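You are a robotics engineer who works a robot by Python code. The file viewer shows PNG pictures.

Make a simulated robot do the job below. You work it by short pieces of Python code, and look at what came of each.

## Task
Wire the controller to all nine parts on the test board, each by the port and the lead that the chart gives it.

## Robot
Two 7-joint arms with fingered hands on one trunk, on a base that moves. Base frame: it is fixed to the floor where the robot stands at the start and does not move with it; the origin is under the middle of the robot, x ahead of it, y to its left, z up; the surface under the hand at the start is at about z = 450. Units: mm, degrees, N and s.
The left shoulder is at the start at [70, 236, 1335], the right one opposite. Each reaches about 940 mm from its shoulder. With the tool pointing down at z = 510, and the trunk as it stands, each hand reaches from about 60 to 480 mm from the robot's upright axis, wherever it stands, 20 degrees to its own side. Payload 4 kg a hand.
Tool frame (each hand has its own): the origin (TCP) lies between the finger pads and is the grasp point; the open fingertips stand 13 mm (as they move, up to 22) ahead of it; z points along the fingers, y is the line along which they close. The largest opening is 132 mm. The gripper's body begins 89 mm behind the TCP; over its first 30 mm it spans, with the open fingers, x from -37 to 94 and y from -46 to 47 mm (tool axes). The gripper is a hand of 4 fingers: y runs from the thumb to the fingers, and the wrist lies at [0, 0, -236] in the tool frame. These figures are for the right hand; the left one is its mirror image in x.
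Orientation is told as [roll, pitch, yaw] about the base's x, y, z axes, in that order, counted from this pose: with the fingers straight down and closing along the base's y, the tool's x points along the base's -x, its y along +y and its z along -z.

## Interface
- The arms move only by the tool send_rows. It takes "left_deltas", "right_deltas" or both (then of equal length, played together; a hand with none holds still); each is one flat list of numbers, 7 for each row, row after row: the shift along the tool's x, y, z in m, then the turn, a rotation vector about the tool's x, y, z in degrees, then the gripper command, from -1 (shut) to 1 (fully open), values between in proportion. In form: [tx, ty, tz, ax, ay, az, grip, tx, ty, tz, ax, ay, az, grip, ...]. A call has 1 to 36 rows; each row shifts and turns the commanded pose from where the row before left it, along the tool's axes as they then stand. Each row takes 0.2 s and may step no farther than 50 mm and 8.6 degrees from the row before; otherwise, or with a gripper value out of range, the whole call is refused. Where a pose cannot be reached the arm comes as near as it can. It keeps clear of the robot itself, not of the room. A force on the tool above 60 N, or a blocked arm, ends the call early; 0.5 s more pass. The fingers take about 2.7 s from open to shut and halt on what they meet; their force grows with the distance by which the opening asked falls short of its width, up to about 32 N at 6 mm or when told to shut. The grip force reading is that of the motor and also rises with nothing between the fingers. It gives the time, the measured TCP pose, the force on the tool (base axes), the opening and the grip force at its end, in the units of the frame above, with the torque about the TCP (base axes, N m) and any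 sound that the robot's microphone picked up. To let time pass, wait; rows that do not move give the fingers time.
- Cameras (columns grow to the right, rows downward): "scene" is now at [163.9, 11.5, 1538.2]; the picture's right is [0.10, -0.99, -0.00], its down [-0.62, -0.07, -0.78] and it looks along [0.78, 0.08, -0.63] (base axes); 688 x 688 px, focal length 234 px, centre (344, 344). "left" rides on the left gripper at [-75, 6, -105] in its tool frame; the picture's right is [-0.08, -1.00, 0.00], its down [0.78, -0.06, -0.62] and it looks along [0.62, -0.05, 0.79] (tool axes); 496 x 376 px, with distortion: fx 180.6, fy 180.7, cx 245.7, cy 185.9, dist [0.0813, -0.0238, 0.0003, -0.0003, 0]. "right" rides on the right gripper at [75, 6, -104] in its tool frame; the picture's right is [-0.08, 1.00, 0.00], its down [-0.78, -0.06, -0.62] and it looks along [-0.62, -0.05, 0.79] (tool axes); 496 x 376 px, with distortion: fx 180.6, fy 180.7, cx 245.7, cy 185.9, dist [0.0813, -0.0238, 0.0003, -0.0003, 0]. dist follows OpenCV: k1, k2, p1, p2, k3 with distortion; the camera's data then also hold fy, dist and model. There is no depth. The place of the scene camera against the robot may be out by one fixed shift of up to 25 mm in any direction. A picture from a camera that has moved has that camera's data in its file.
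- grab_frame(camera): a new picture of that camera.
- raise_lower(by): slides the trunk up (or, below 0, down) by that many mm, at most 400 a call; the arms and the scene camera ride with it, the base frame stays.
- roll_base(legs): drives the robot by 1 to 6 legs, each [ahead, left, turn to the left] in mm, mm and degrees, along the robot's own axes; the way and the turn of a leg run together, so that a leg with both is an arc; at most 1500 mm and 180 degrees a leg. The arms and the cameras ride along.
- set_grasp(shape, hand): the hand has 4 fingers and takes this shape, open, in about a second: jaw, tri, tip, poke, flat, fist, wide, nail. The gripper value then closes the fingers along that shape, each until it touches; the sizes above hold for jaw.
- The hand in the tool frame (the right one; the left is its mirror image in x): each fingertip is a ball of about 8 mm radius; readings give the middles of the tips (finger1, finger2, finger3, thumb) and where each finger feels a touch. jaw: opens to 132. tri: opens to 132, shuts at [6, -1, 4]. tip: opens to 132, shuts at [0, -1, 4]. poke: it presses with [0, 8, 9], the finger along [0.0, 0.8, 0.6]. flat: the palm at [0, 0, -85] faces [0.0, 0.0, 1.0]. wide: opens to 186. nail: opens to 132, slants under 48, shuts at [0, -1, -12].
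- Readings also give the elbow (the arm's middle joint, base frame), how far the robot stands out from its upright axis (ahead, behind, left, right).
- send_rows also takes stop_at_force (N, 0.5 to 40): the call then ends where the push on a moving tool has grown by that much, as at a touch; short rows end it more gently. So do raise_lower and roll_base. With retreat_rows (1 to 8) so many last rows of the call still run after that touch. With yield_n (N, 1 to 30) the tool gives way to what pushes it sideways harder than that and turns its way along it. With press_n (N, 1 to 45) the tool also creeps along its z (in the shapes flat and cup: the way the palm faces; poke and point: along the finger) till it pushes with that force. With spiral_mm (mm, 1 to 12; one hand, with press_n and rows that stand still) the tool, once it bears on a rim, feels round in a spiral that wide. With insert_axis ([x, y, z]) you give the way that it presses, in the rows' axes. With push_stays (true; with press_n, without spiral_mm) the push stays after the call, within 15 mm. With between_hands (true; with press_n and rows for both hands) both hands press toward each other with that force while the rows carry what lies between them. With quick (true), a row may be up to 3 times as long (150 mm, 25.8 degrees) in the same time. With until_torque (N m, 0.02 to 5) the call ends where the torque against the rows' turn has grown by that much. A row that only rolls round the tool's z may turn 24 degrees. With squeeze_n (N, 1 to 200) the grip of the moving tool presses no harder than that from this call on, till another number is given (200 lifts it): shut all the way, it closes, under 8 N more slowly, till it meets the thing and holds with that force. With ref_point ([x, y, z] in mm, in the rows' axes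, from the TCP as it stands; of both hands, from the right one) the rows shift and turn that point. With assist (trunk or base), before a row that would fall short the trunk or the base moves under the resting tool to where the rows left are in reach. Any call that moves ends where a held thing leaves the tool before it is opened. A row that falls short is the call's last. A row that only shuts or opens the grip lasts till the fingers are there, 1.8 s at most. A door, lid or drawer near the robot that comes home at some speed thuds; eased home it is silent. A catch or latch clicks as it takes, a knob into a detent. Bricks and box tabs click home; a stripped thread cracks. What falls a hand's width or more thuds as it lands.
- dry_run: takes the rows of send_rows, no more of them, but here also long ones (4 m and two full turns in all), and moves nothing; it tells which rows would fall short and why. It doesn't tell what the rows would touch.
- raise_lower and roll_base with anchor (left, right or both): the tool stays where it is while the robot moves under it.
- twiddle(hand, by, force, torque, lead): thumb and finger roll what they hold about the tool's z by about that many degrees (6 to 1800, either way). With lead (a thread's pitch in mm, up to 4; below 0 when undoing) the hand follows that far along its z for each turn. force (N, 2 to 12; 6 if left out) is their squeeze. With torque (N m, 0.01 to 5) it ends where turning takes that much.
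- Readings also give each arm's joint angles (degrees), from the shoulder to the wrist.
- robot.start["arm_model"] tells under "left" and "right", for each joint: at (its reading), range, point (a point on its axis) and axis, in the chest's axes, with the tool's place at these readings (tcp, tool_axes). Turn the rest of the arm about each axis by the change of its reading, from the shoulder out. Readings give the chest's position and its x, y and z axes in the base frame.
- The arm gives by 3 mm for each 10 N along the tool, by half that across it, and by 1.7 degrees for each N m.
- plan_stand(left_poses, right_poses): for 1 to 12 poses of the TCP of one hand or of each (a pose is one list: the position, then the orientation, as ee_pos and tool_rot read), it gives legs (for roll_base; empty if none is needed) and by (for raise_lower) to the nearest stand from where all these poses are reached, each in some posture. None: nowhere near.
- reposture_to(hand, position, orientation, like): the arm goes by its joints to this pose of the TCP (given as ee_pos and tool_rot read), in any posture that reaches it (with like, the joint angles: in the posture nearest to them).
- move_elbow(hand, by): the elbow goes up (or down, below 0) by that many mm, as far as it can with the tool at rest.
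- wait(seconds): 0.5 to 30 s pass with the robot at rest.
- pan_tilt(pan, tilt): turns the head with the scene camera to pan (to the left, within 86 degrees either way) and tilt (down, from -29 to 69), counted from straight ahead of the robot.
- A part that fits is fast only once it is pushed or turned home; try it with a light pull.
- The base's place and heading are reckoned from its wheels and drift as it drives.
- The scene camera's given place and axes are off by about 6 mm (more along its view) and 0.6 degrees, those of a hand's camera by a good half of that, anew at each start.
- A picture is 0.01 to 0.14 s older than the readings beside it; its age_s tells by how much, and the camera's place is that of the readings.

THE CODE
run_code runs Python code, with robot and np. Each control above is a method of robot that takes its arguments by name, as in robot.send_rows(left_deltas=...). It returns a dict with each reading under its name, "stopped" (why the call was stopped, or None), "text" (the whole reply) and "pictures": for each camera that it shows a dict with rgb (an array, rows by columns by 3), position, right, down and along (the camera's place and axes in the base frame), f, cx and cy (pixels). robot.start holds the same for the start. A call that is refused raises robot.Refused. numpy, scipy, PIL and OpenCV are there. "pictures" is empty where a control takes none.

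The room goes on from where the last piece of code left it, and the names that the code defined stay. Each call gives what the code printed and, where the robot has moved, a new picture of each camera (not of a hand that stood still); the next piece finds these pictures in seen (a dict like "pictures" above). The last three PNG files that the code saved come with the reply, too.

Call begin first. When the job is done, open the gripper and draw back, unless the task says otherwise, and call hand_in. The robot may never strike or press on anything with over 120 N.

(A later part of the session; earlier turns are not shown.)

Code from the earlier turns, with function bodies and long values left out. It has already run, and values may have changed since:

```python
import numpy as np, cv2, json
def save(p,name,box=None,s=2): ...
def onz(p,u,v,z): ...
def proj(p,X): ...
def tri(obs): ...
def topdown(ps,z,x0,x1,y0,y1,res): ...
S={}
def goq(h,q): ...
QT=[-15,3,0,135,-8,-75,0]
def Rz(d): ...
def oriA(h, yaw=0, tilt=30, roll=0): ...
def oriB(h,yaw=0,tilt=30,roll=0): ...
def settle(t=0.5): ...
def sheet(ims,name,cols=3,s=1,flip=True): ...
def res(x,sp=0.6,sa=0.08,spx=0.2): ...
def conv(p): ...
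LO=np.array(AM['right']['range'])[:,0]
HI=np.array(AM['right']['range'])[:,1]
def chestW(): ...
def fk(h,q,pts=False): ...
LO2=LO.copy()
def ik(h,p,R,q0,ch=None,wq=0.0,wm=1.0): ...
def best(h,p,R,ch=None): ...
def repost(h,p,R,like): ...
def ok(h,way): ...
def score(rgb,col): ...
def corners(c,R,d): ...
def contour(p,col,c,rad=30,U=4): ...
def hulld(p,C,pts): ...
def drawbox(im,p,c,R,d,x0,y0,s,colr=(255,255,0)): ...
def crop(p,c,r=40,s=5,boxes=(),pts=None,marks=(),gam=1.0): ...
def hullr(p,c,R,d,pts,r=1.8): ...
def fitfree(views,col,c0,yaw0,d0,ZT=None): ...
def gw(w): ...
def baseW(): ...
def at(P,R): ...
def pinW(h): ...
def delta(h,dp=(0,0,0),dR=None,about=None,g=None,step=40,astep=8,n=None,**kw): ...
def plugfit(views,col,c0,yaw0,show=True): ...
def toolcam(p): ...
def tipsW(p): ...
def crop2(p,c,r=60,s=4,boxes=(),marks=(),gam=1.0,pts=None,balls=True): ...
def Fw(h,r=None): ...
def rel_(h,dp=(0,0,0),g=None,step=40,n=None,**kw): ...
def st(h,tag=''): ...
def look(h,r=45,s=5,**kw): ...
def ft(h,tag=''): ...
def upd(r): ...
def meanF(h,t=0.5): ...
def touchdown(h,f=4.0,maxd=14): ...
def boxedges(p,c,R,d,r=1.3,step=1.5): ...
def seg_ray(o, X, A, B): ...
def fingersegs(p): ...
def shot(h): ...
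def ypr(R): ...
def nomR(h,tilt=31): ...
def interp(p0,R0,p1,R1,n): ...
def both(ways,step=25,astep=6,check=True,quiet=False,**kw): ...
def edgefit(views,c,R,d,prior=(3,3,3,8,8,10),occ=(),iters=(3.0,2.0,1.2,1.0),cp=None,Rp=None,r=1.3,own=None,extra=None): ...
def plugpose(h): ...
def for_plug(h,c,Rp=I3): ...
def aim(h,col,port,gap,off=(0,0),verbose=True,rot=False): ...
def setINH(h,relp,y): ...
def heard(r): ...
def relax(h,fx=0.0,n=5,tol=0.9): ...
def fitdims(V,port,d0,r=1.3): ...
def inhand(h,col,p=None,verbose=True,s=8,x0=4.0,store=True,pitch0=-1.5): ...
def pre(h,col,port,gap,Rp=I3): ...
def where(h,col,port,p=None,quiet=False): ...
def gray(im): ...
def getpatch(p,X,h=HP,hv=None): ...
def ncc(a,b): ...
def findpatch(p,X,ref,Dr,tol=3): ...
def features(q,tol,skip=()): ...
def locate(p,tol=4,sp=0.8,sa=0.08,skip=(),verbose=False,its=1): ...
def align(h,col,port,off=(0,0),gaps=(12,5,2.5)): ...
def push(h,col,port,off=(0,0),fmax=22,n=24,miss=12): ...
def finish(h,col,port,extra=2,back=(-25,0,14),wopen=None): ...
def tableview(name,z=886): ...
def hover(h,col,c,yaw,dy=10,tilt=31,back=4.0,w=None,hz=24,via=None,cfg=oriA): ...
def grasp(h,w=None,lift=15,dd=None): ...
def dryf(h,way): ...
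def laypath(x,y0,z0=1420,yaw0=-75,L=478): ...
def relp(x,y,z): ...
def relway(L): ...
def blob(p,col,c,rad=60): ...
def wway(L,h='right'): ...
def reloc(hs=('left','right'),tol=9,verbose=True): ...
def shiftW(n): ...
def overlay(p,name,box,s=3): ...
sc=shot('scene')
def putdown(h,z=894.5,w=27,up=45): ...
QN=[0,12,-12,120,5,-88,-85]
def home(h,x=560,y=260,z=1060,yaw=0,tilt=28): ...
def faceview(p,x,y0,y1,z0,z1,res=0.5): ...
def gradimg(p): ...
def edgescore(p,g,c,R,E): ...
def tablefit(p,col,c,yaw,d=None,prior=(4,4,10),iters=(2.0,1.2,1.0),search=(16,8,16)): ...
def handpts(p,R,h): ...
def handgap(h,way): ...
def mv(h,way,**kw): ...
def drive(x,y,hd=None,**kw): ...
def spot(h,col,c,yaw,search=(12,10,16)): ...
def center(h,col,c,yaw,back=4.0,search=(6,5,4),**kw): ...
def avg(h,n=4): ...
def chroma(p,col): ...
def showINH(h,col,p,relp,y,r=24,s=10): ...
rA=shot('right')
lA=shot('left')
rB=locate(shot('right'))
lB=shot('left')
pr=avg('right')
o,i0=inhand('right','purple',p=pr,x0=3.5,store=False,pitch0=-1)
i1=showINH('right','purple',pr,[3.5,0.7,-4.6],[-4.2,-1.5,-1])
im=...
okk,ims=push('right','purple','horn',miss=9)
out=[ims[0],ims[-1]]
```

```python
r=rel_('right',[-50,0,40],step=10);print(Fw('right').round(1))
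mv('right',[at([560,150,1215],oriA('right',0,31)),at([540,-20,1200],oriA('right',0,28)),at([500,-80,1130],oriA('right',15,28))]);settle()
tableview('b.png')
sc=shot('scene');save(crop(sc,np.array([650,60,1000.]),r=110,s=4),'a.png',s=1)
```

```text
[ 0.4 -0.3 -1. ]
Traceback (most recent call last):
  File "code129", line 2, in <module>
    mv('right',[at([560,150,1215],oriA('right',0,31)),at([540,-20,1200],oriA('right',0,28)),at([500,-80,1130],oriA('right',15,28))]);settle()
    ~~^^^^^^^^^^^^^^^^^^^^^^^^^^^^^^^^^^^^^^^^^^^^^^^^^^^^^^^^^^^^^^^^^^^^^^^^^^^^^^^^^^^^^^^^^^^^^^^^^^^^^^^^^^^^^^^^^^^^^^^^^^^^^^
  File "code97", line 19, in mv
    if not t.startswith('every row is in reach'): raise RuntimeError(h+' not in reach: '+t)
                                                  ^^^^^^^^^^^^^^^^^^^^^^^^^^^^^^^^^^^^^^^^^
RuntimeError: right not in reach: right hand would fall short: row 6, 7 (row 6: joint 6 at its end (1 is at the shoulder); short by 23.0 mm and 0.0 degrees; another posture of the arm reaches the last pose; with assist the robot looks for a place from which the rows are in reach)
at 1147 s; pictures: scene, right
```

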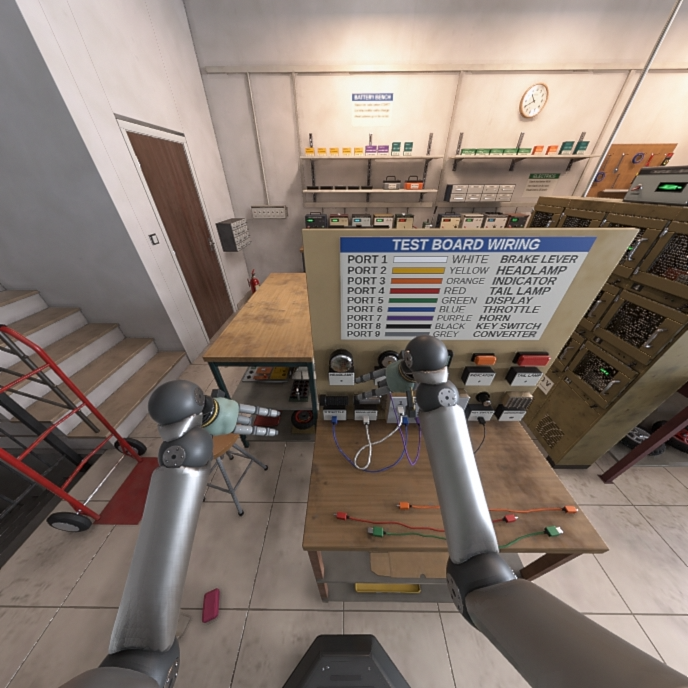

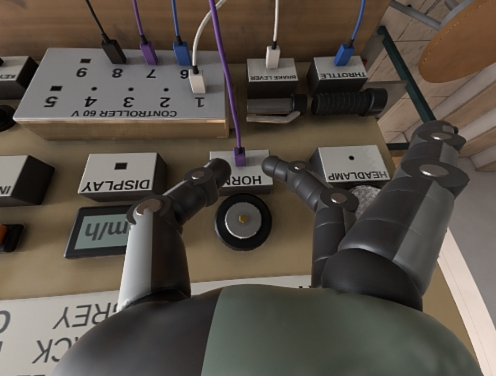

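```python
mv('right',at([600,140,1195],oriA('right',0,40)))
drive(-150,150,0)
mv('right',at([420,-130,1120],oriA('right',0,35)));settle()
tableview('b.png')
sc=shot('scene');save(crop(sc,np.array([650,60,1000.]),r=90,s=5),'a.png',s=1)
```

```text
base (array([-148.33,  152.79]), np.float64(0.9776236014248241))
at 1153 s; pictures: scene, right, left, b.png, a.png
```

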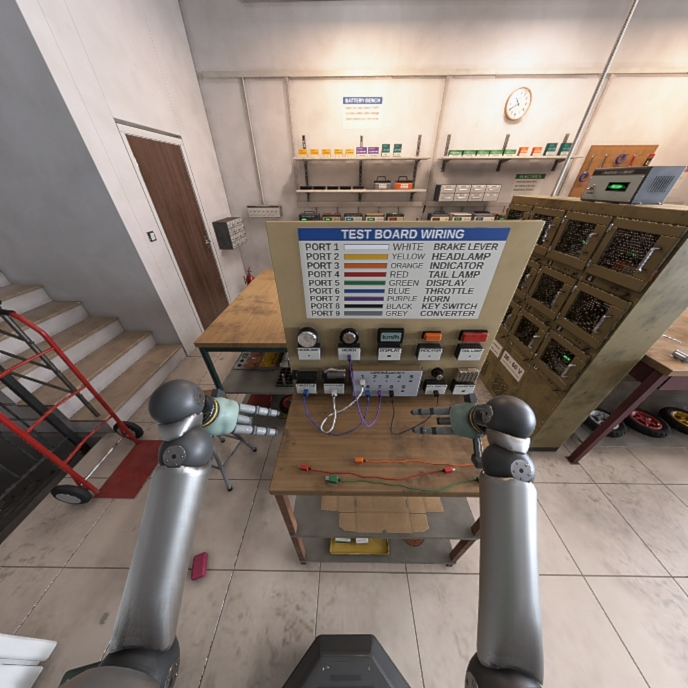

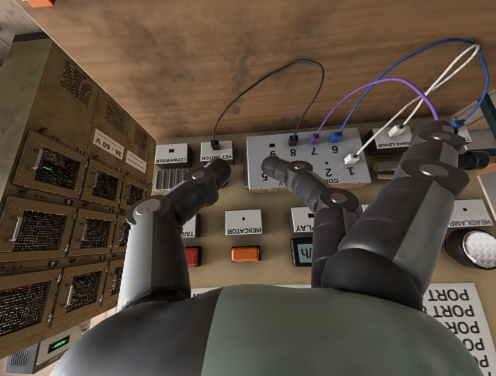

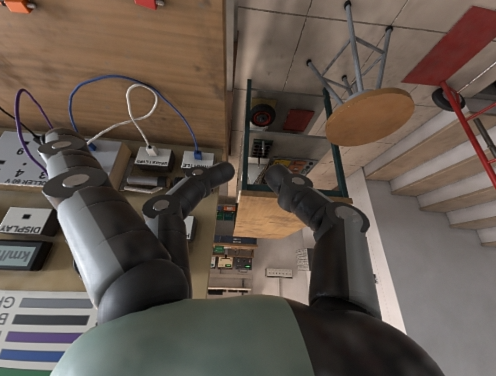

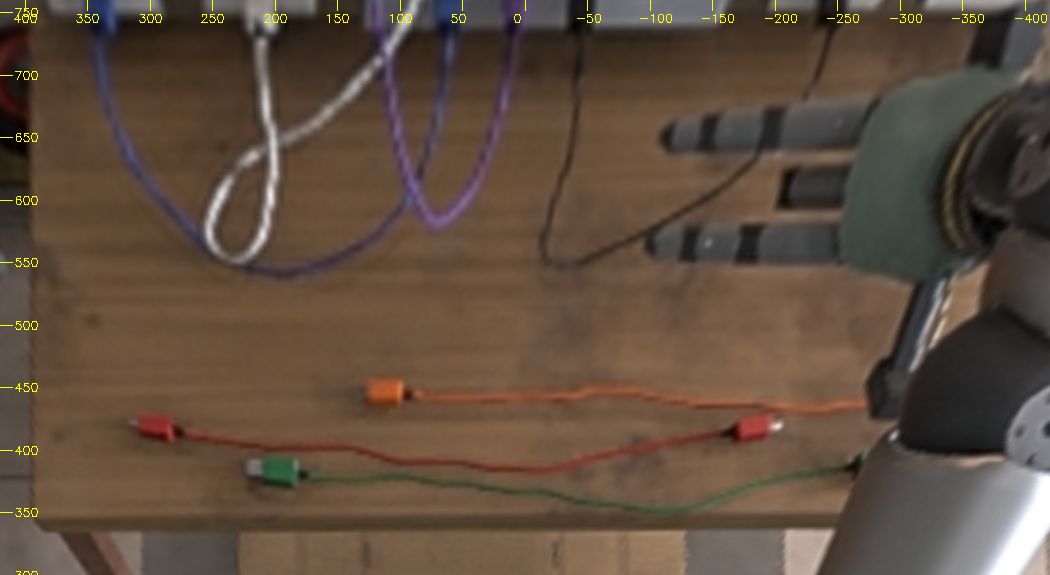

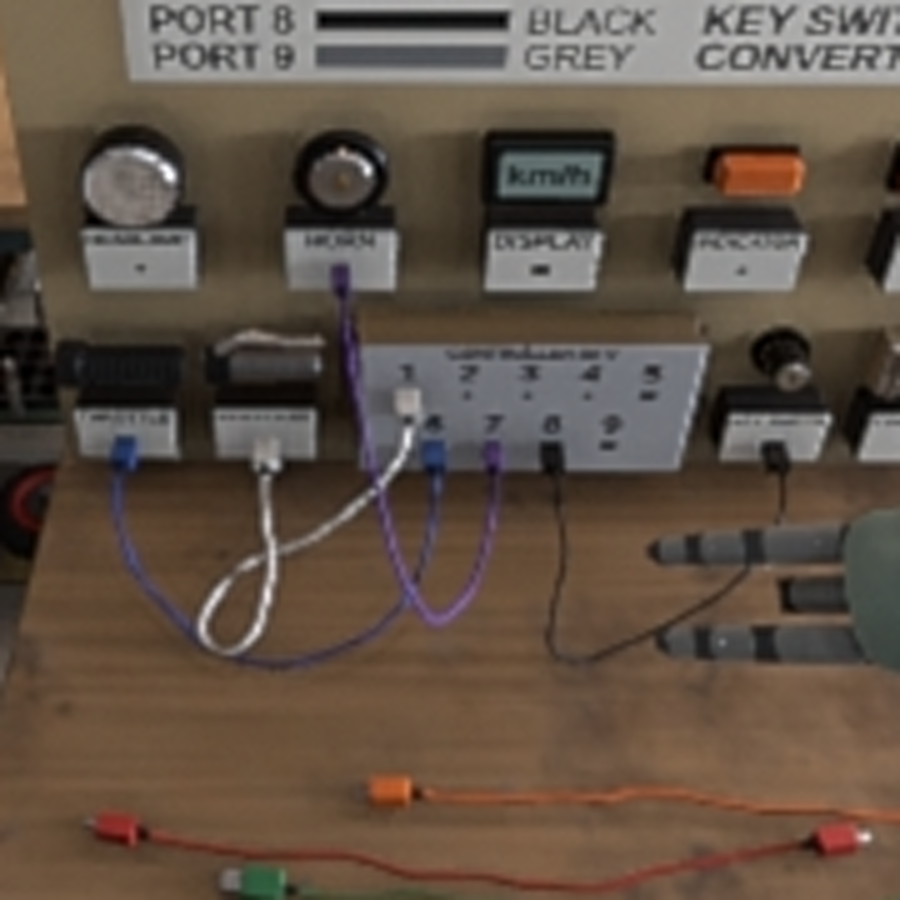

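```python
drive(-300,100,0)
goq('left',QT);goq('right',QT)
print(S['text'][-900:])
```

```text
base (array([-302.95,  100.35]), np.float64(0.8776236014248298)) 
left None [1347.5, 165.7, 1101.1] [-15.5, 2.2, -0.3, 135.8, -5.4, -75.5, -3.1] [591.0, 288.0, 297.0, 355.0]
right None [1026.5, 490.7, 1101.3] [-15.3, 2.2, 1.1, 135.7, -10.7, -75.4, 1.5] [578.0, 288.0, 303.0, 300.0]
e: tip
left_fingertips: [[-22.3, 103.5, -13.6], [0.2, 18.6, 4.5], [22.9, 100.5, -10.7], [0.0, -21.2, 3.8]]
left_joint angles: [-15.4, 2.9, 0.3, 135.6, -9.1, -75.4, 0.7]
left_elbow: [1719.7, 494.2, 1121.4]
right_ee_pos: [1026.5, 490.7, 1101.3]
right_tool_rot: [44.1, -6.8, 142.4]
right_ft_force: [0.2, 0.1, 0.0]
right_ft_torque: [0.0, 0.0, 0.0]
right_grip_width: 21.3
right_finger_force: 0.0
right_shape: tip
right_fingertips: [[23.1, 101.5, -11.9], [-0.1, 18.8, 5.4], [-23.4, 102.8, -12.0], [0.5, -21.1, 3.2]]
right_joint angles: [-15.3, 2.2, 1.1, 135.7, -10.7, -75.4, 1.5]
right_elbow: [1363.1, 849.4, 1119.8]
trunk travel left (down, up): [-940.0, 0.0]
robot x, y, heading: [1543.2, 678.2, -135.6]
stands out: [578.0, 288.0, 303.0, 300.0]
chest position: [1542.4, 677.4, 1459.8]
chest axes: [[-0.712, -0.7022, -0.0024], [0.7022, -0.712, 0.0008], [-0.0023, -0.0011, 1.0]]
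head pan, tilt: [0.0, 35.0]
at 1162 s; pictures: scene, right, left
```

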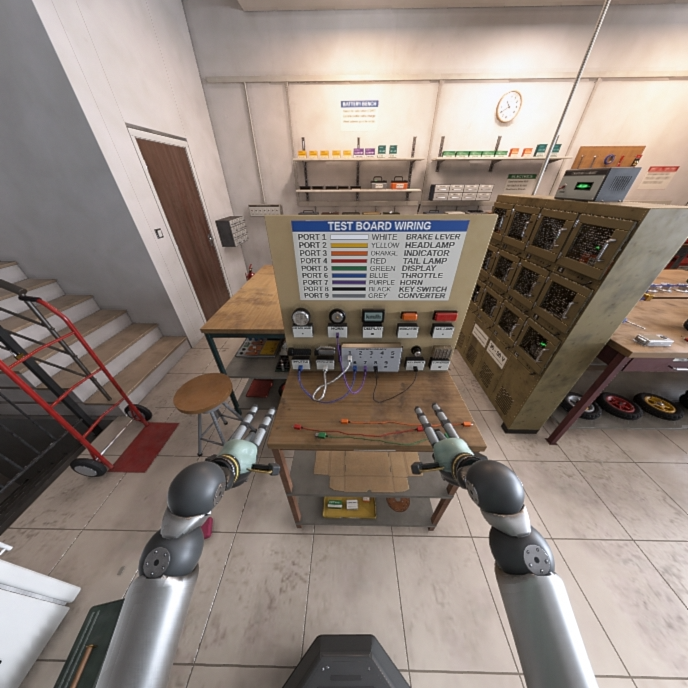

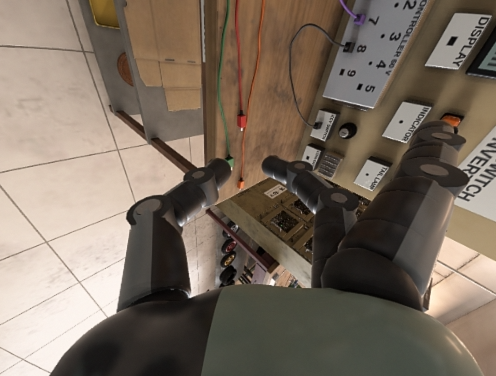

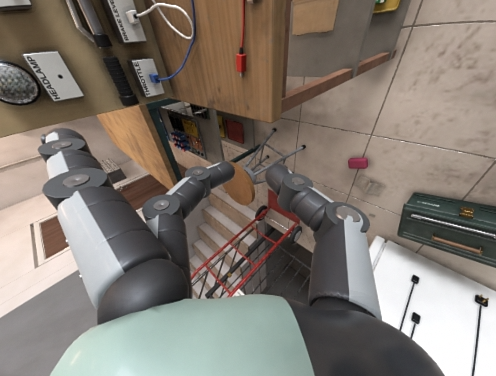

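```python
drive(-250,-770,0)
upd(robot.pan_tilt(pan=0,tilt=45));s0=shot('scene');save(s0['rgb'],'a.png',s=1)
drive(600,-770,0)
upd(robot.pan_tilt(pan=55,tilt=40));s1=shot('scene')
print(baseW())
```

```text
base (array([-236.41, -759.69]), np.float64(2.3776236014248298)) 
base (array([ 602.63, -786.85]), np.float64(-1.8223763985751873)) 
(array([ 602.56, -786.93]), np.float64(-1.8223763985751873))
at 1175 s; pictures: scene, right, left, a.png
```

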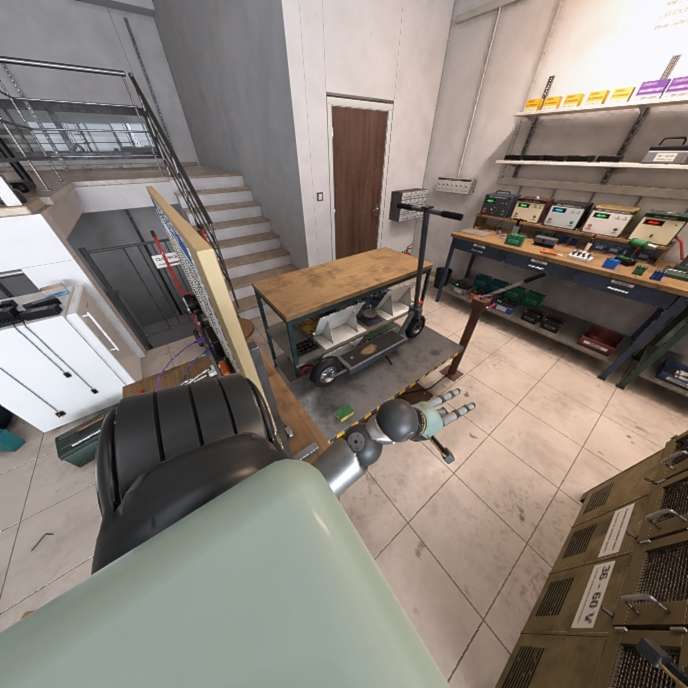

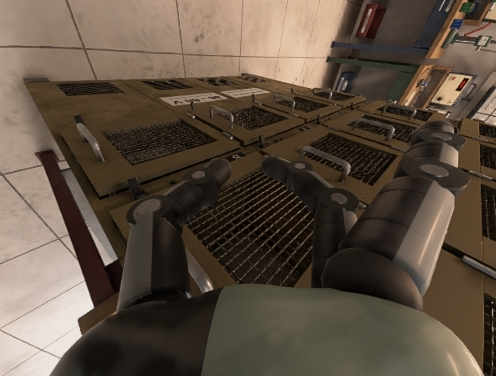

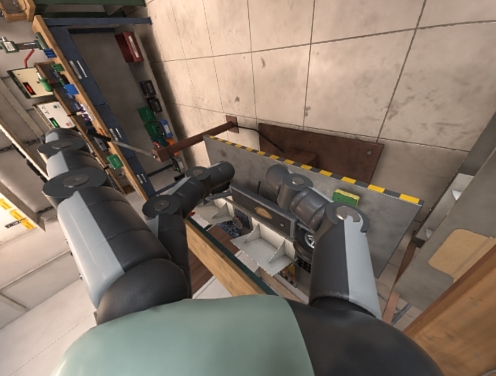

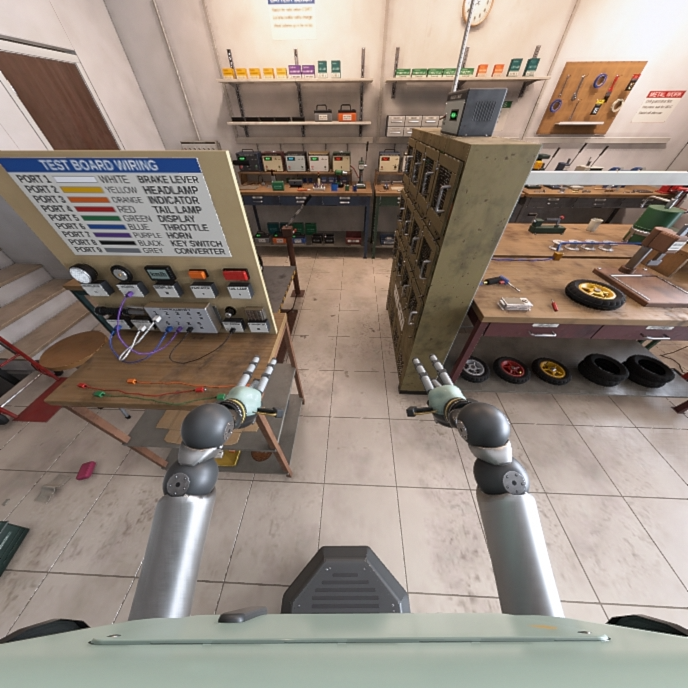

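```python
drive(620,-770,12)
drive(900,-770,45)
upd(robot.pan_tilt(pan=45,tilt=40));s1=shot('scene');print(baseW(),S['stands out'])
```

```text
base (array([ 624.37, -768.75]), np.float64(12.077623601424818)) 
base (array([ 897.22, -775.22]), np.float64(44.37762360142483)) 
(array([ 897.15, -775.15]), np.float64(44.37762360142483)) [577.0, 288.0, 304.0, 301.0]
at 1182 s; pictures: scene, right, left
```

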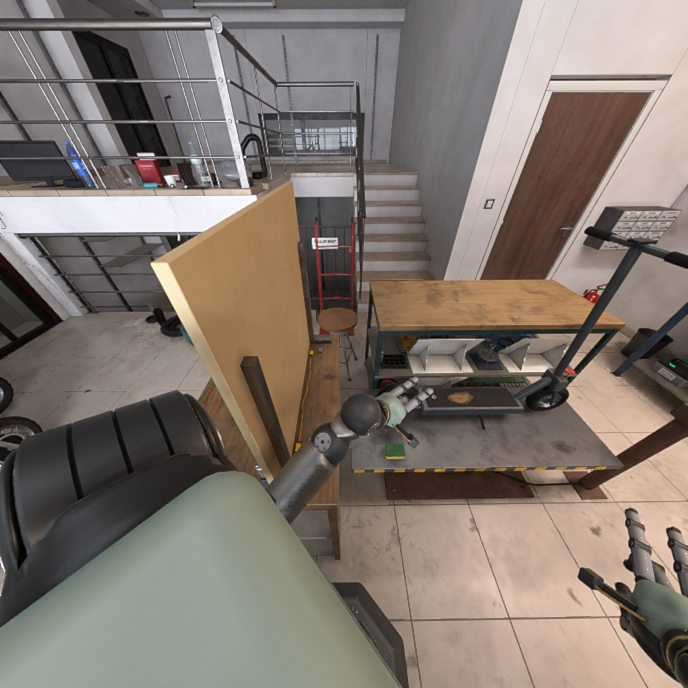

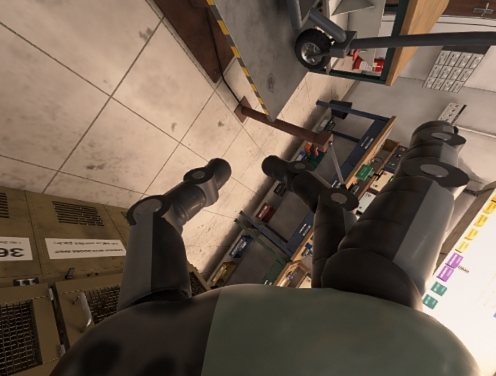

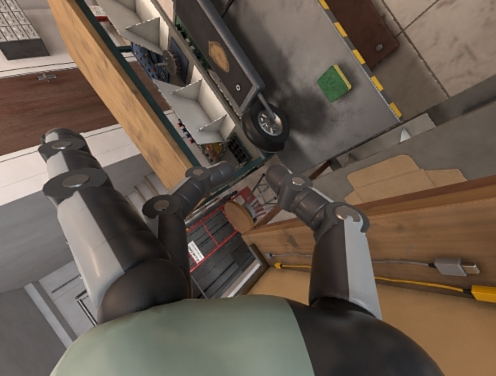

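```python
for P in ([1000,-230,1050],[900,-250,1020],[830,-255,891]):
    p,R=at(P,oriA('left',90,30));q,e,m=ik('left',p,R,QN,wq=0.003);print(q.round(),round(e,1),round(m),best('left',p,R)[0].round())
print(np.round(S['left_joint angles']),pinW('left'))
print(dryf('left',[at([1080,-220,1060],oriA('left',70,45)),at([980,-230,1050],oriA('left',90,30))]))
```

```text
[  -4.   32.  -18.  128.    2. -102.  -21.] 0.0 13 [  -5.   31.  -17.  128.   -0. -102.  -20.]
[-23.  48. -21. 136.  35. -90. -35.] 0.0 8 [-24.  12.  16. 135. -49. -91.  -2.]
[-38.  11.   5. 119.  23. -60. -62.] 0.0 25 [-38.  11.   5. 119.  23. -60. -62.]
[-15.   3.   0. 135.  -9. -76.   1.] [1097.63 -258.09 1098.31]
every row is in reach
at 1182 s; pictures: scene
```

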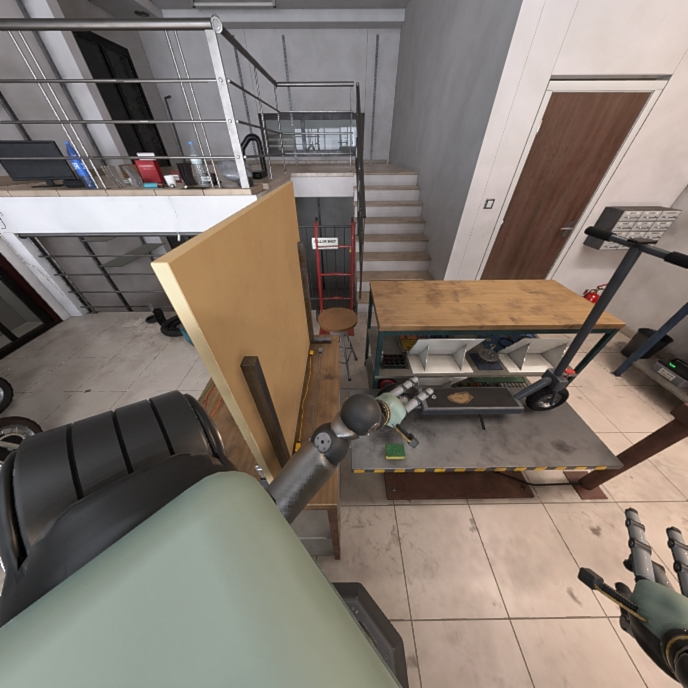

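```python
drive(1080,-755,45)
drive(1080,-755,78)
mv('left',[at([990,-220,1060],oriA('left',85,45)),at([930,-230,1020],oriA('left',90,28))]);settle()
upd(robot.pan_tilt(pan=25,tilt=40));s2=shot('scene');l2=shot('left');print(baseW(),S['stands out'],np.round(S['left_joint angles']))
save(cv2.resize(l2['rgb'][::-1,::-1],None,fx=2.5,fy=2.5,interpolation=cv2.INTER_CUBIC),'a.png',s=1)
save(crop(s2,np.array([820,-150,900.]),r=100,s=5),'b.png',s=1)
```

```text
base (array([1075.83, -761.7 ]), np.float64(44.67762360142484)) 
base (array([1081.43, -754.06]), np.float64(79.07762360142482)) 
left at [ 986.2 -228.6 1064.7] err [55.   3.4 40.9] 17.1 F [ 0.5 -0.6 -0.8] w 22.1 q [ 22.  53. -60. 131.  -6. -78.  -2.] STOP stopped in row 11 (left hand): the arm was blocked; the commanded pose is now the measured one
Traceback (most recent call last):
  File "code135", line 3, in <module>
    mv('left',[at([990,-220,1060],oriA('left',85,45)),at([930,-230,1020],oriA('left',90,28))]);settle()
    ~~^^^^^^^^^^^^^^^^^^^^^^^^^^^^^^^^^^^^^^^^^^^^^^^^^^^^^^^^^^^^^^^^^^^^^^^^^^^^^^^^^^^^^^^^
  File "code97", line 22, in mv
    if r['stopped']: raise RuntimeError('stopped: '+r['stopped'])
                     ^^^^^^^^^^^^^^^^^^^^^^^^^^^^^^^^^^^^^^^^^^^^
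RuntimeError: stopped: stopped in row 11 (left hand): the arm was blocked; the commanded pose is now the measured one
at 1189 s; pictures: scene, right, left
```

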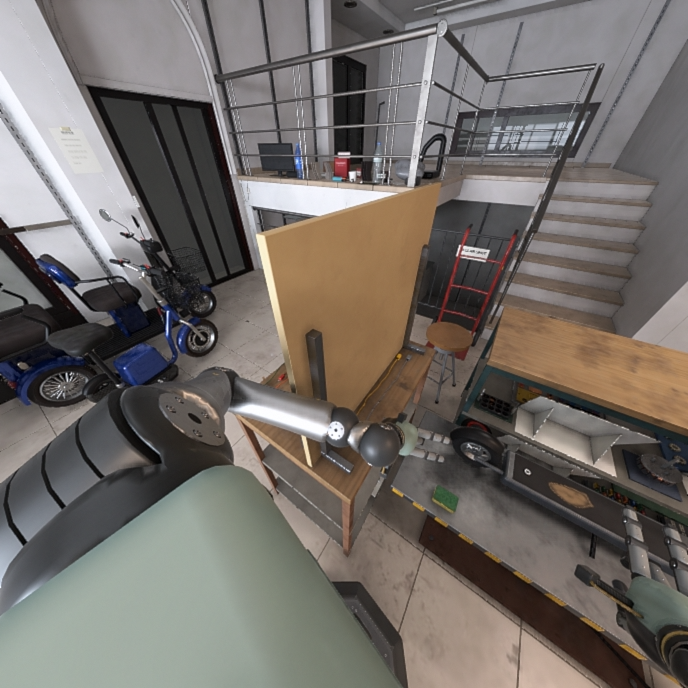

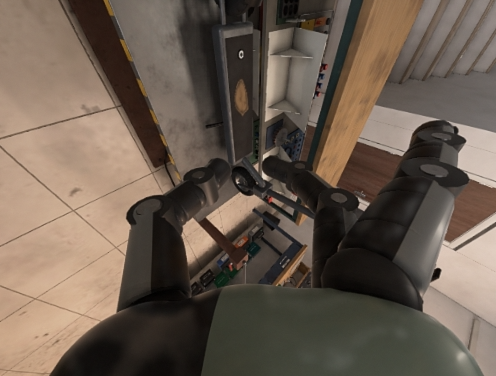

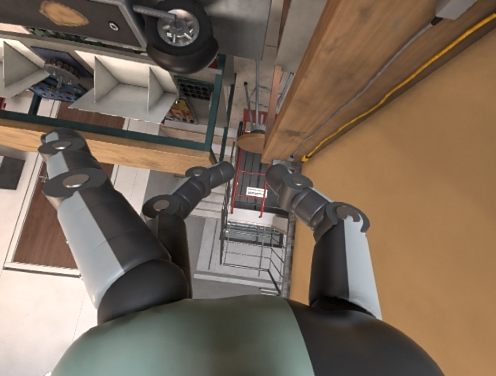

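```python
def links(h,q=None):
    q=np.array(S[h+'_joint angles'] if q is None else q,float);c,C=chestW();pp,RR,P,A=fk(h,q,True)
    return np.array([c+C@x for x in P]+[c+C@pp])
print(links('left').round());print(S['left_elbow'],S['stands out'],Fw('left'))
s2=shot('scene')
save(crop(s2,np.array([780,-380,1150.]),r=130,s=4),'b.png',s=1)
```

```text
[[ 935. -655. 1461.]
 [ 863. -642. 1461.]
 [ 786. -603. 1403.]
 [ 625. -494. 1254.]
 [ 894. -409. 1237.]
 [ 971. -397. 1233.]
 [ 975. -358. 1194.]
 [ 987. -231. 1066.]]
[464.8, 463.6, 1252.8] [575.0, 288.0, 574.0, 301.0] [ 0.51 -0.62 -0.8 ]
at 1189 s; pictures: b.png
```

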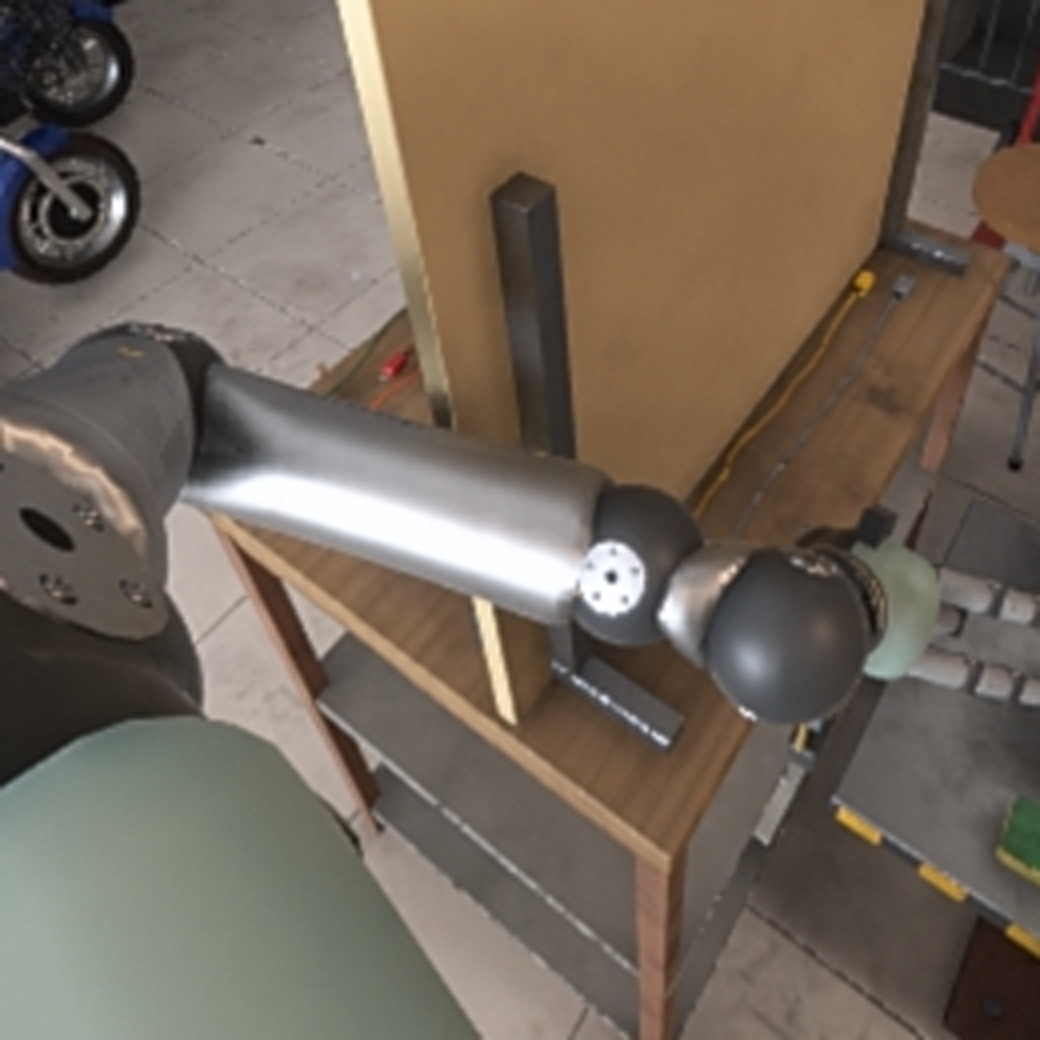

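```python
r=upd(robot.move_elbow(hand='left',by=-40));print(r['stopped'],links('left')[3:].round(),np.round(S['left_joint angles']))
r=upd(robot.move_elbow(hand='left',by=-80));print(r['stopped'],links('left')[3:].round(),np.round(S['left_joint angles']))
s2=shot('scene');l2=shot('left')
```

```text
None [[ 654. -514. 1212.]
 [ 928. -452. 1199.]
 [ 970. -395. 1233.]
 [ 974. -357. 1194.]
 [ 988. -230. 1065.]] [ 15.  46. -64. 130.  49. -77. -55.]
None [[ 750. -597. 1134.]
 [ 988. -463. 1203.]
 [ 971. -393. 1233.]
 [ 974. -354. 1194.]
 [ 987. -227. 1065.]] [  -1.   24.  -43.  128.   71.  -70. -103.]
at 1192 s; pictures: scene
```

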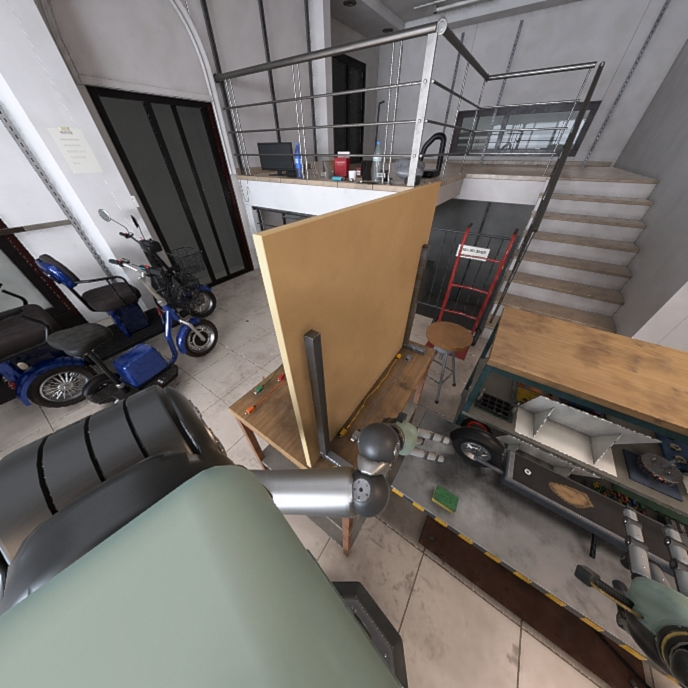

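```python
print(LO,HI,LO2)
import time
def chB(x,y,hd,z=1460): return (np.array([x,y,z],float),Rz(hd))
def linksq(h,q,ch):
    c,C=ch;pp,RR,P,A=fk(h,q,True);return np.array([c+C@x for x in P]+[c+C@pp])
t0=time.time()
P=[825,-255,891]
cands={'a':('right',oriA('right',-90,28)),'a15':('right',oriA('right',-90,12)),'b':('right',oriB('right',100,25)),'b0':('right',oriB('right',95,5)),'c':('left',oriA('left',100,28))}
for name,(h,R) in cands.items():
    res=[]
    for x,y in ((1150,-740),(1250,-700),(1270,-560),(1270,-450),(1400,-450)):
        for hd in (90,120,150,180,210):
            ch=chB(x,y,hd);p,R_=at(P,R);q,e,m=ik(h,p,R,QN,ch=ch,wq=0.001)
            if e<0.5: res.append((round(m),x,y,hd,q.round().tolist(),linksq(h,q,ch)[3].round().tolist()))
    res.sort(reverse=True);print(name)
    for r_ in res[:5]: print('  ',r_)
print(time.time()-t0)
```

```text
[ -66.  -23. -147.    2.  -84. -115. -172.] [170. 147. 147. 144.  84. 115. 172.] [ -66.  -10. -147.    2.  -84. -115. -172.]
a
   (35, 1400, -450, 210, [-4.0, 69.0, -24.0, 83.0, -49.0, 9.0, -69.0], [1049.0, -12.0, 1323.0])
   (35, 1270, -560, 180, [49.0, 60.0, -84.0, 84.0, -49.0, 11.0, -73.0], [1052.0, -38.0, 1332.0])
   (35, 1250, -700, 180, [54.0, 66.0, -94.0, 68.0, -49.0, 28.0, -87.0], [1046.0, -160.0, 1360.0])
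   (35, 1150, -740, 180, [26.0, 78.0, -68.0, 78.0, -49.0, 25.0, -94.0], [1028.0, -171.0, 1373.0])
   (31, 1270, -450, 180, [42.0, 52.0, -73.0, 90.0, -53.0, -2.0, -65.0], [1038.0, 40.0, 1288.0])
a15
   (32, 1270, -450, 210, [-30.0, 70.0, -9.0, 112.0, -49.0, -21.0, -54.0], [962.0, 20.0, 1340.0])
   (31, 1250, -700, 180, [53.0, 68.0, -88.0, 82.0, -53.0, 3.0, -79.0], [1055.0, -155.0, 1365.0])
   (31, 1150, -740, 150, [74.0, 36.0, -114.0, 71.0, -53.0, 11.0, -83.0], [1057.0, -203.0, 1369.0])
   (30, 1150, -740, 180, [4.0, 78.0, -40.0, 92.0, -54.0, -1.0, -88.0], [1054.0, -170.0, 1368.0])
   (19, 1400, -450, 180, [26.0, -4.0, 20.0, 63.0, -57.0, -90.0, -140.0], [1155.0, -226.0, 1161.0])
b
   (34, 1250, -700, 150, [32.0, 15.0, -44.0, 70.0, -49.0, -81.0, -136.0], [1170.0, -304.0, 1184.0])
   (33, 1150, -740, 180, [-23.0, 29.0, 13.0, 108.0, -51.0, -81.0, -139.0], [1173.0, -329.0, 1173.0])
   (32, 1150, -740, 150, [16.0, 25.0, -31.0, 89.0, -52.0, -83.0, -139.0], [1175.0, -330.0, 1160.0])
   (29, 1250, -700, 210, [-37.0, 15.0, 44.0, 107.0, -52.0, -78.0, -139.0], [1172.0, -343.0, 1182.0])
   (27, 1250, -700, 180, [-4.0, 26.0, 2.0, 97.0, -51.0, -88.0, -139.0], [1175.0, -310.0, 1148.0])
b0
   (26, 1150, -740, 180, [7.0, 75.0, -43.0, 102.0, -58.0, -26.0, -83.0], [1047.0, -174.0, 1355.0])
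   (24, 1400, -450, 180, [26.0, 3.0, -4.0, 65.0, -51.0, -91.0, -131.0], [1155.0, -201.0, 1162.0])
   (22, 1250, -700, 150, [31.0, 5.0, -12.0, 59.0, -62.0, -83.0, -145.0], [1144.0, -338.0, 1181.0])
   (19, 1270, -560, 150, [25.0, -4.0, -21.0, 66.0, -54.0, -90.0, -140.0], [1160.0, -268.0, 1161.0])
   (16, 1400, -450, 210, [5.0, 1.0, 42.0, 93.0, -52.0, -99.0, -145.0], [1163.0, -283.0, 1117.0])
c
   (35, 1400, -450, 120, [-15.0, 44.0, 3.0, 97.0, -49.0, -30.0, -43.0], [970.0, -661.0, 1212.0])
   (35, 1270, -560, 120, [-10.0, 12.0, 4.0, 103.0, -45.0, -59.0, -64.0], [981.0, -680.0, 1121.0])
   (35, 1250, -700, 120, [11.0, 12.0, -16.0, 84.0, -32.0, -59.0, -61.0], [910.0, -710.0, 1131.0])
   (35, 1250, -700, 90, [-16.0, 12.0, 25.0, 104.0, -41.0, -57.0, -56.0], [929.0, -700.0, 1129.0])
   (35, 1150, -740, 120, [17.0, 12.0, -37.0, 83.0, -23.0, -61.0, -48.0], [803.0, -716.0, 1140.0])
7.057041645050049
at 1192 s; pictures: none, as the robot has not moved
```

```python
drive(1250,-745,79)
goq('left',QT)
upd(robot.pan_tilt(pan=-35,tilt=35));s3=shot('scene');save(s3['rgb'],'a.png',s=1)
upd(robot.pan_tilt(pan=50,tilt=40));s4=shot('scene')
im=topdown([s4],885,700,1000,-450,450,0.8).copy()
for g in range(700,1001,50):
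    q=int((1000-g)/.8);cv2.line(im,(0,q),(12,q),(255,255,0),1);cv2.putText(im,f'{g}',(14,q+4),0,.4,(255,255,0))
for g in range(-400,401,50):
    q=int((450-g)/.8);cv2.line(im,(q,0),(q,10),(255,255,0),1);cv2.putText(im,f'{g}',(q-12,22),0,.4,(255,255,0))
save(im,'b.png',s=1)
```

```text
base (array([1250.71, -743.68]), np.float64(79.2776236014248)) 
left None [297.7, -81.9, 1103.2] [-15.3, 3.0, 0.7, 135.7, -10.5, -75.3, 1.8] [577.0, 288.0, 304.0, 302.0]
at 1201 s; pictures: scene, right, left, a.png, b.png
```

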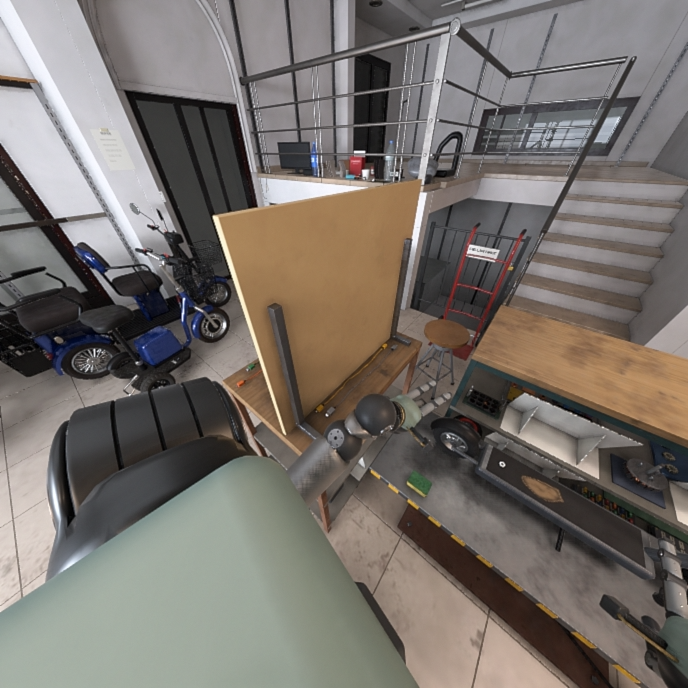

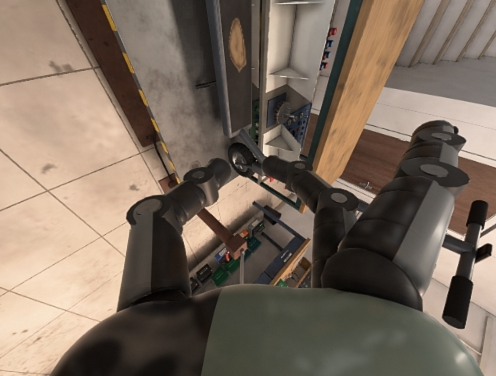

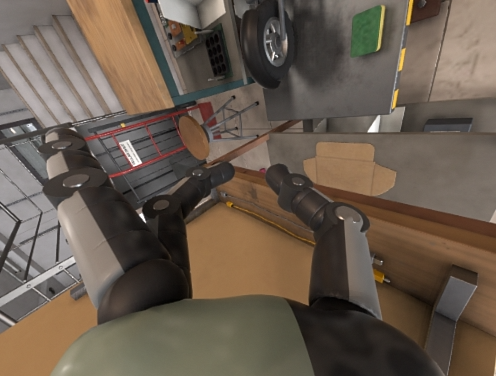

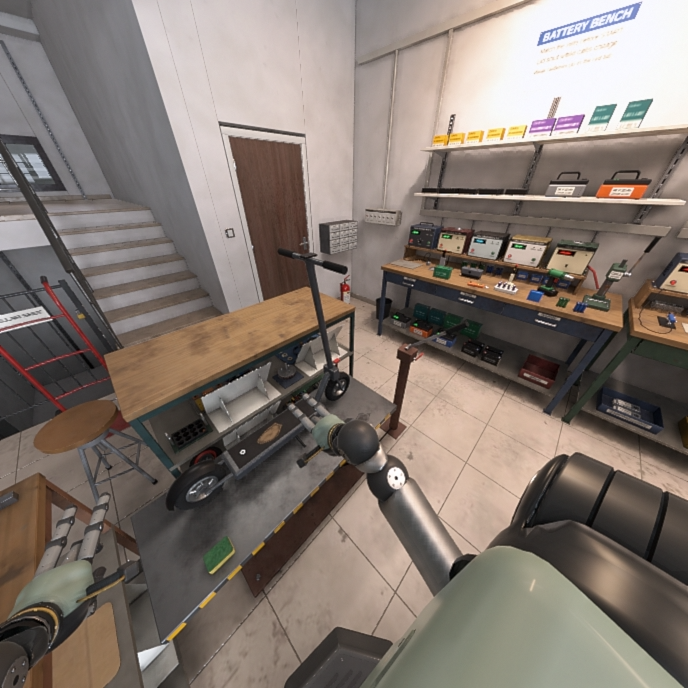

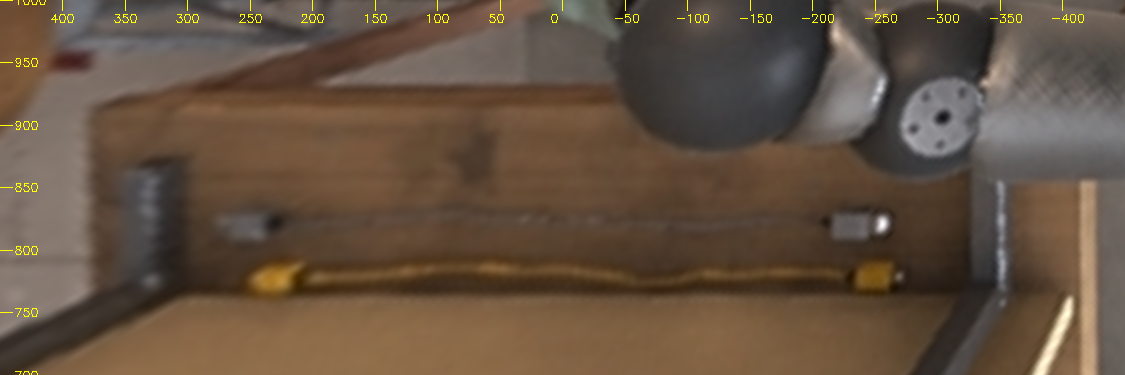

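```python
print('post base',onz(s3,395,432,0).round(),'plate',onz(s3,255,597,0).round(),onz(s3,365,478,0).round())
# platform edge by two views
print('platform corner',tri([(s3,170,640),(s4,370,470)]))
print('sponge',tri([(s3,219,554),(s4,419,484)]))
print('rear hub',tri([(s3,203,488),(s4,452,442)]))
print('bar',tri([(s3,346,270),(s1,686,264)]), tri([(s3,280,251),(s1,587,231)]))
print('post top',tri([(s3,405,350),(s0,288,228)]))
print('table corner',onz(s4,417,342,879.5).round(),onz(s2,349,499,879.5).round(), onz(s4,283,434,879.5).round())
```

```text
post base [2449. -114.    0.] plate [1202. -143.    0.] [2006. -169.    0.]
platform corner (array([ 970.62, -117.54,  345.44]), [array([-0.3, -0.8]), array([-0.3,  0.5])])
sponge (array([1201.7 ,  -69.96,  474.2 ]), [array([0.1, 0.3]), array([ 0.1, -0.2])])
rear hub (array([1247.77,  224.42,  476.26]), [array([0.1, 0.2]), array([ 0.1, -0.2])])
bar (array([2130.54,  150.26, 1339.02]), [array([-1.5, -3.1]), array([-0.5,  4.5])]) (array([1965.52,  416.83, 1393.22]), [array([0., 0.]), array([-0., -0.])])
post top (array([2466.85,  -65.2 ,  785.48]), [array([0.8, 0.8]), array([-0.6, -0.3])])
table corner [893. 368. 880.] [ 911. -408.  880.] [ 752. -409.  880.]
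at 1201 s; pictures: none, as the robot has not moved
```

```python
drive(1500,-630,79)
drive(1500,-630,180)
upd(robot.pan_tilt(pan=-25,tilt=35))
b,hd=baseW()
# pose that will stand over the grey plug once the base is at (1300,-560)
P=np.array([b[0]-1300+860,b[1]+560-225,1010]);R=oriA('right',-90,28)
p,R=at(P,R);q,e,m=ik('right',p,R,[49,60,-84,84,-49,11,-73],wq=0.003);print(P,q.round(),e,m);print(links('right',q).round())
qs=np.array(S['right_joint angles'])
for t in np.linspace(0,1,6): print(links('right',qs+(q-qs)*t)[[3,5,7]].round().tolist())
```

```text
base (array([1506.15, -634.46]), np.float64(78.87762360142483)) 
base (array([1496.5 , -628.06]), np.float64(177.67762360142484)) 
[1056.5  -293.06 1010.  ] [  83.   69. -112.   98.  -50.   19.  -63.] 0.0002323925905172415 34.41488377987069
[[1433. -464. 1462.]
 [1436. -390. 1462.]
 [1403. -292. 1457.]
 [1299.  -71. 1432.]
 [1069. -165. 1299.]
 [1058. -180. 1222.]
 [1058. -206. 1174.]
 [1058. -291. 1014.]]
[[1497.0, -377.0, 1119.0], [1172.0, -384.0, 1272.0], [1006.0, -380.0, 1104.0]]
[[1384.0, -305.0, 1128.0], [1121.0, -475.0, 1299.0], [921.0, -561.0, 1206.0]]
[[1293.0, -235.0, 1184.0], [1101.0, -517.0, 1279.0], [949.0, -676.0, 1195.0]]
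[[1245.0, -170.0, 1271.0], [1073.0, -472.0, 1235.0], [985.0, -643.0, 1098.0]]
[[1248.0, -114.0, 1363.0], [1044.0, -346.0, 1211.0], [1006.0, -480.0, 1021.0]]
[[1299.0, -71.0, 1432.0], [1058.0, -180.0, 1222.0], [1058.0, -291.0, 1014.0]]
at 1210 s; pictures: scene, right, left
```

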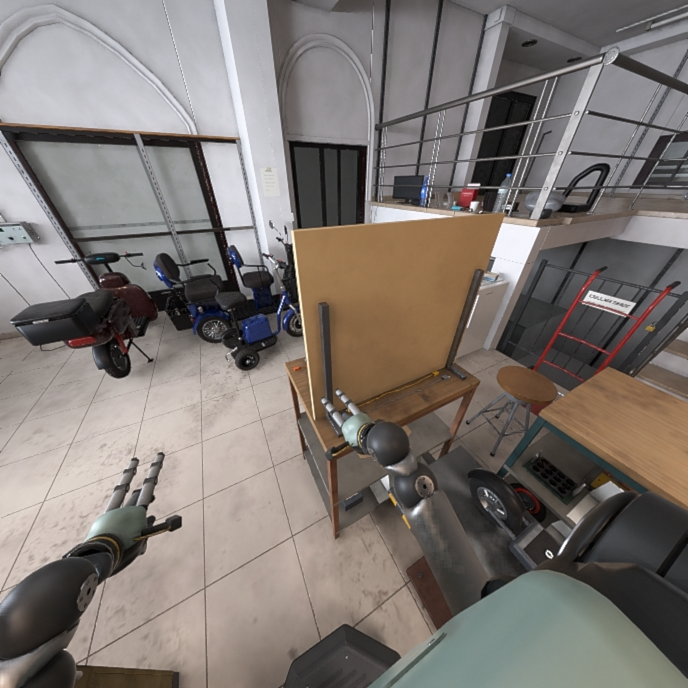

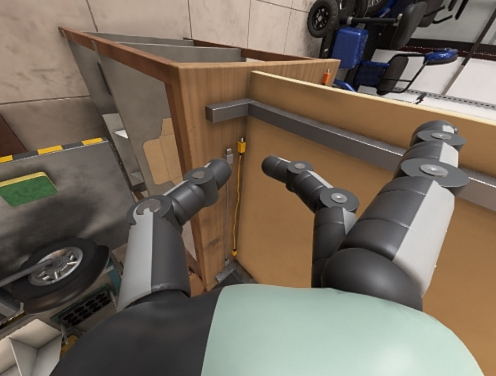

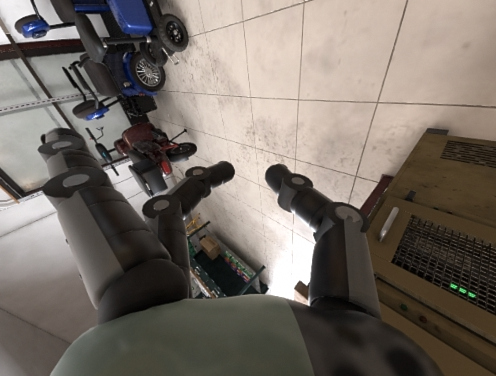

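```python
drive(1600,-630,180)
b,hd=baseW()
P=np.array([b[0]-1300+850,b[1]+560-225,1000]);R=oriA('right',-90,28)
p,R=at(P,R);q,e,m=ik('right',p,R,[49,60,-84,84,-49,11,-73],wq=0.005);print(P,q.round(),e,m)
repost('right',p,R,q);print(links('right').round(),S['stands out'])
```

```text
base (array([1604.9 , -631.98]), np.float64(179.97762360142485)) 
[1154.9  -296.98 1000.  ] [  78.   71. -107.   97.  -50.   18.  -64.] 0.0005132064838332638 33.7367522367464
right repost None [1156.2 -295.  1002.6] [  74.   72. -102.   98.  -52.   17.  -64.]
[[1533. -468. 1460.]
 [1533. -394. 1460.]
 [1502. -295. 1451.]
 [1403.  -74. 1416.]
 [1169. -167. 1289.]
 [1158. -184. 1214.]
 [1158. -210. 1165.]
 [1158. -296. 1005.]] [576.0, 288.0, 306.0, 628.0]
at 1217 s; pictures: scene, right, left
```

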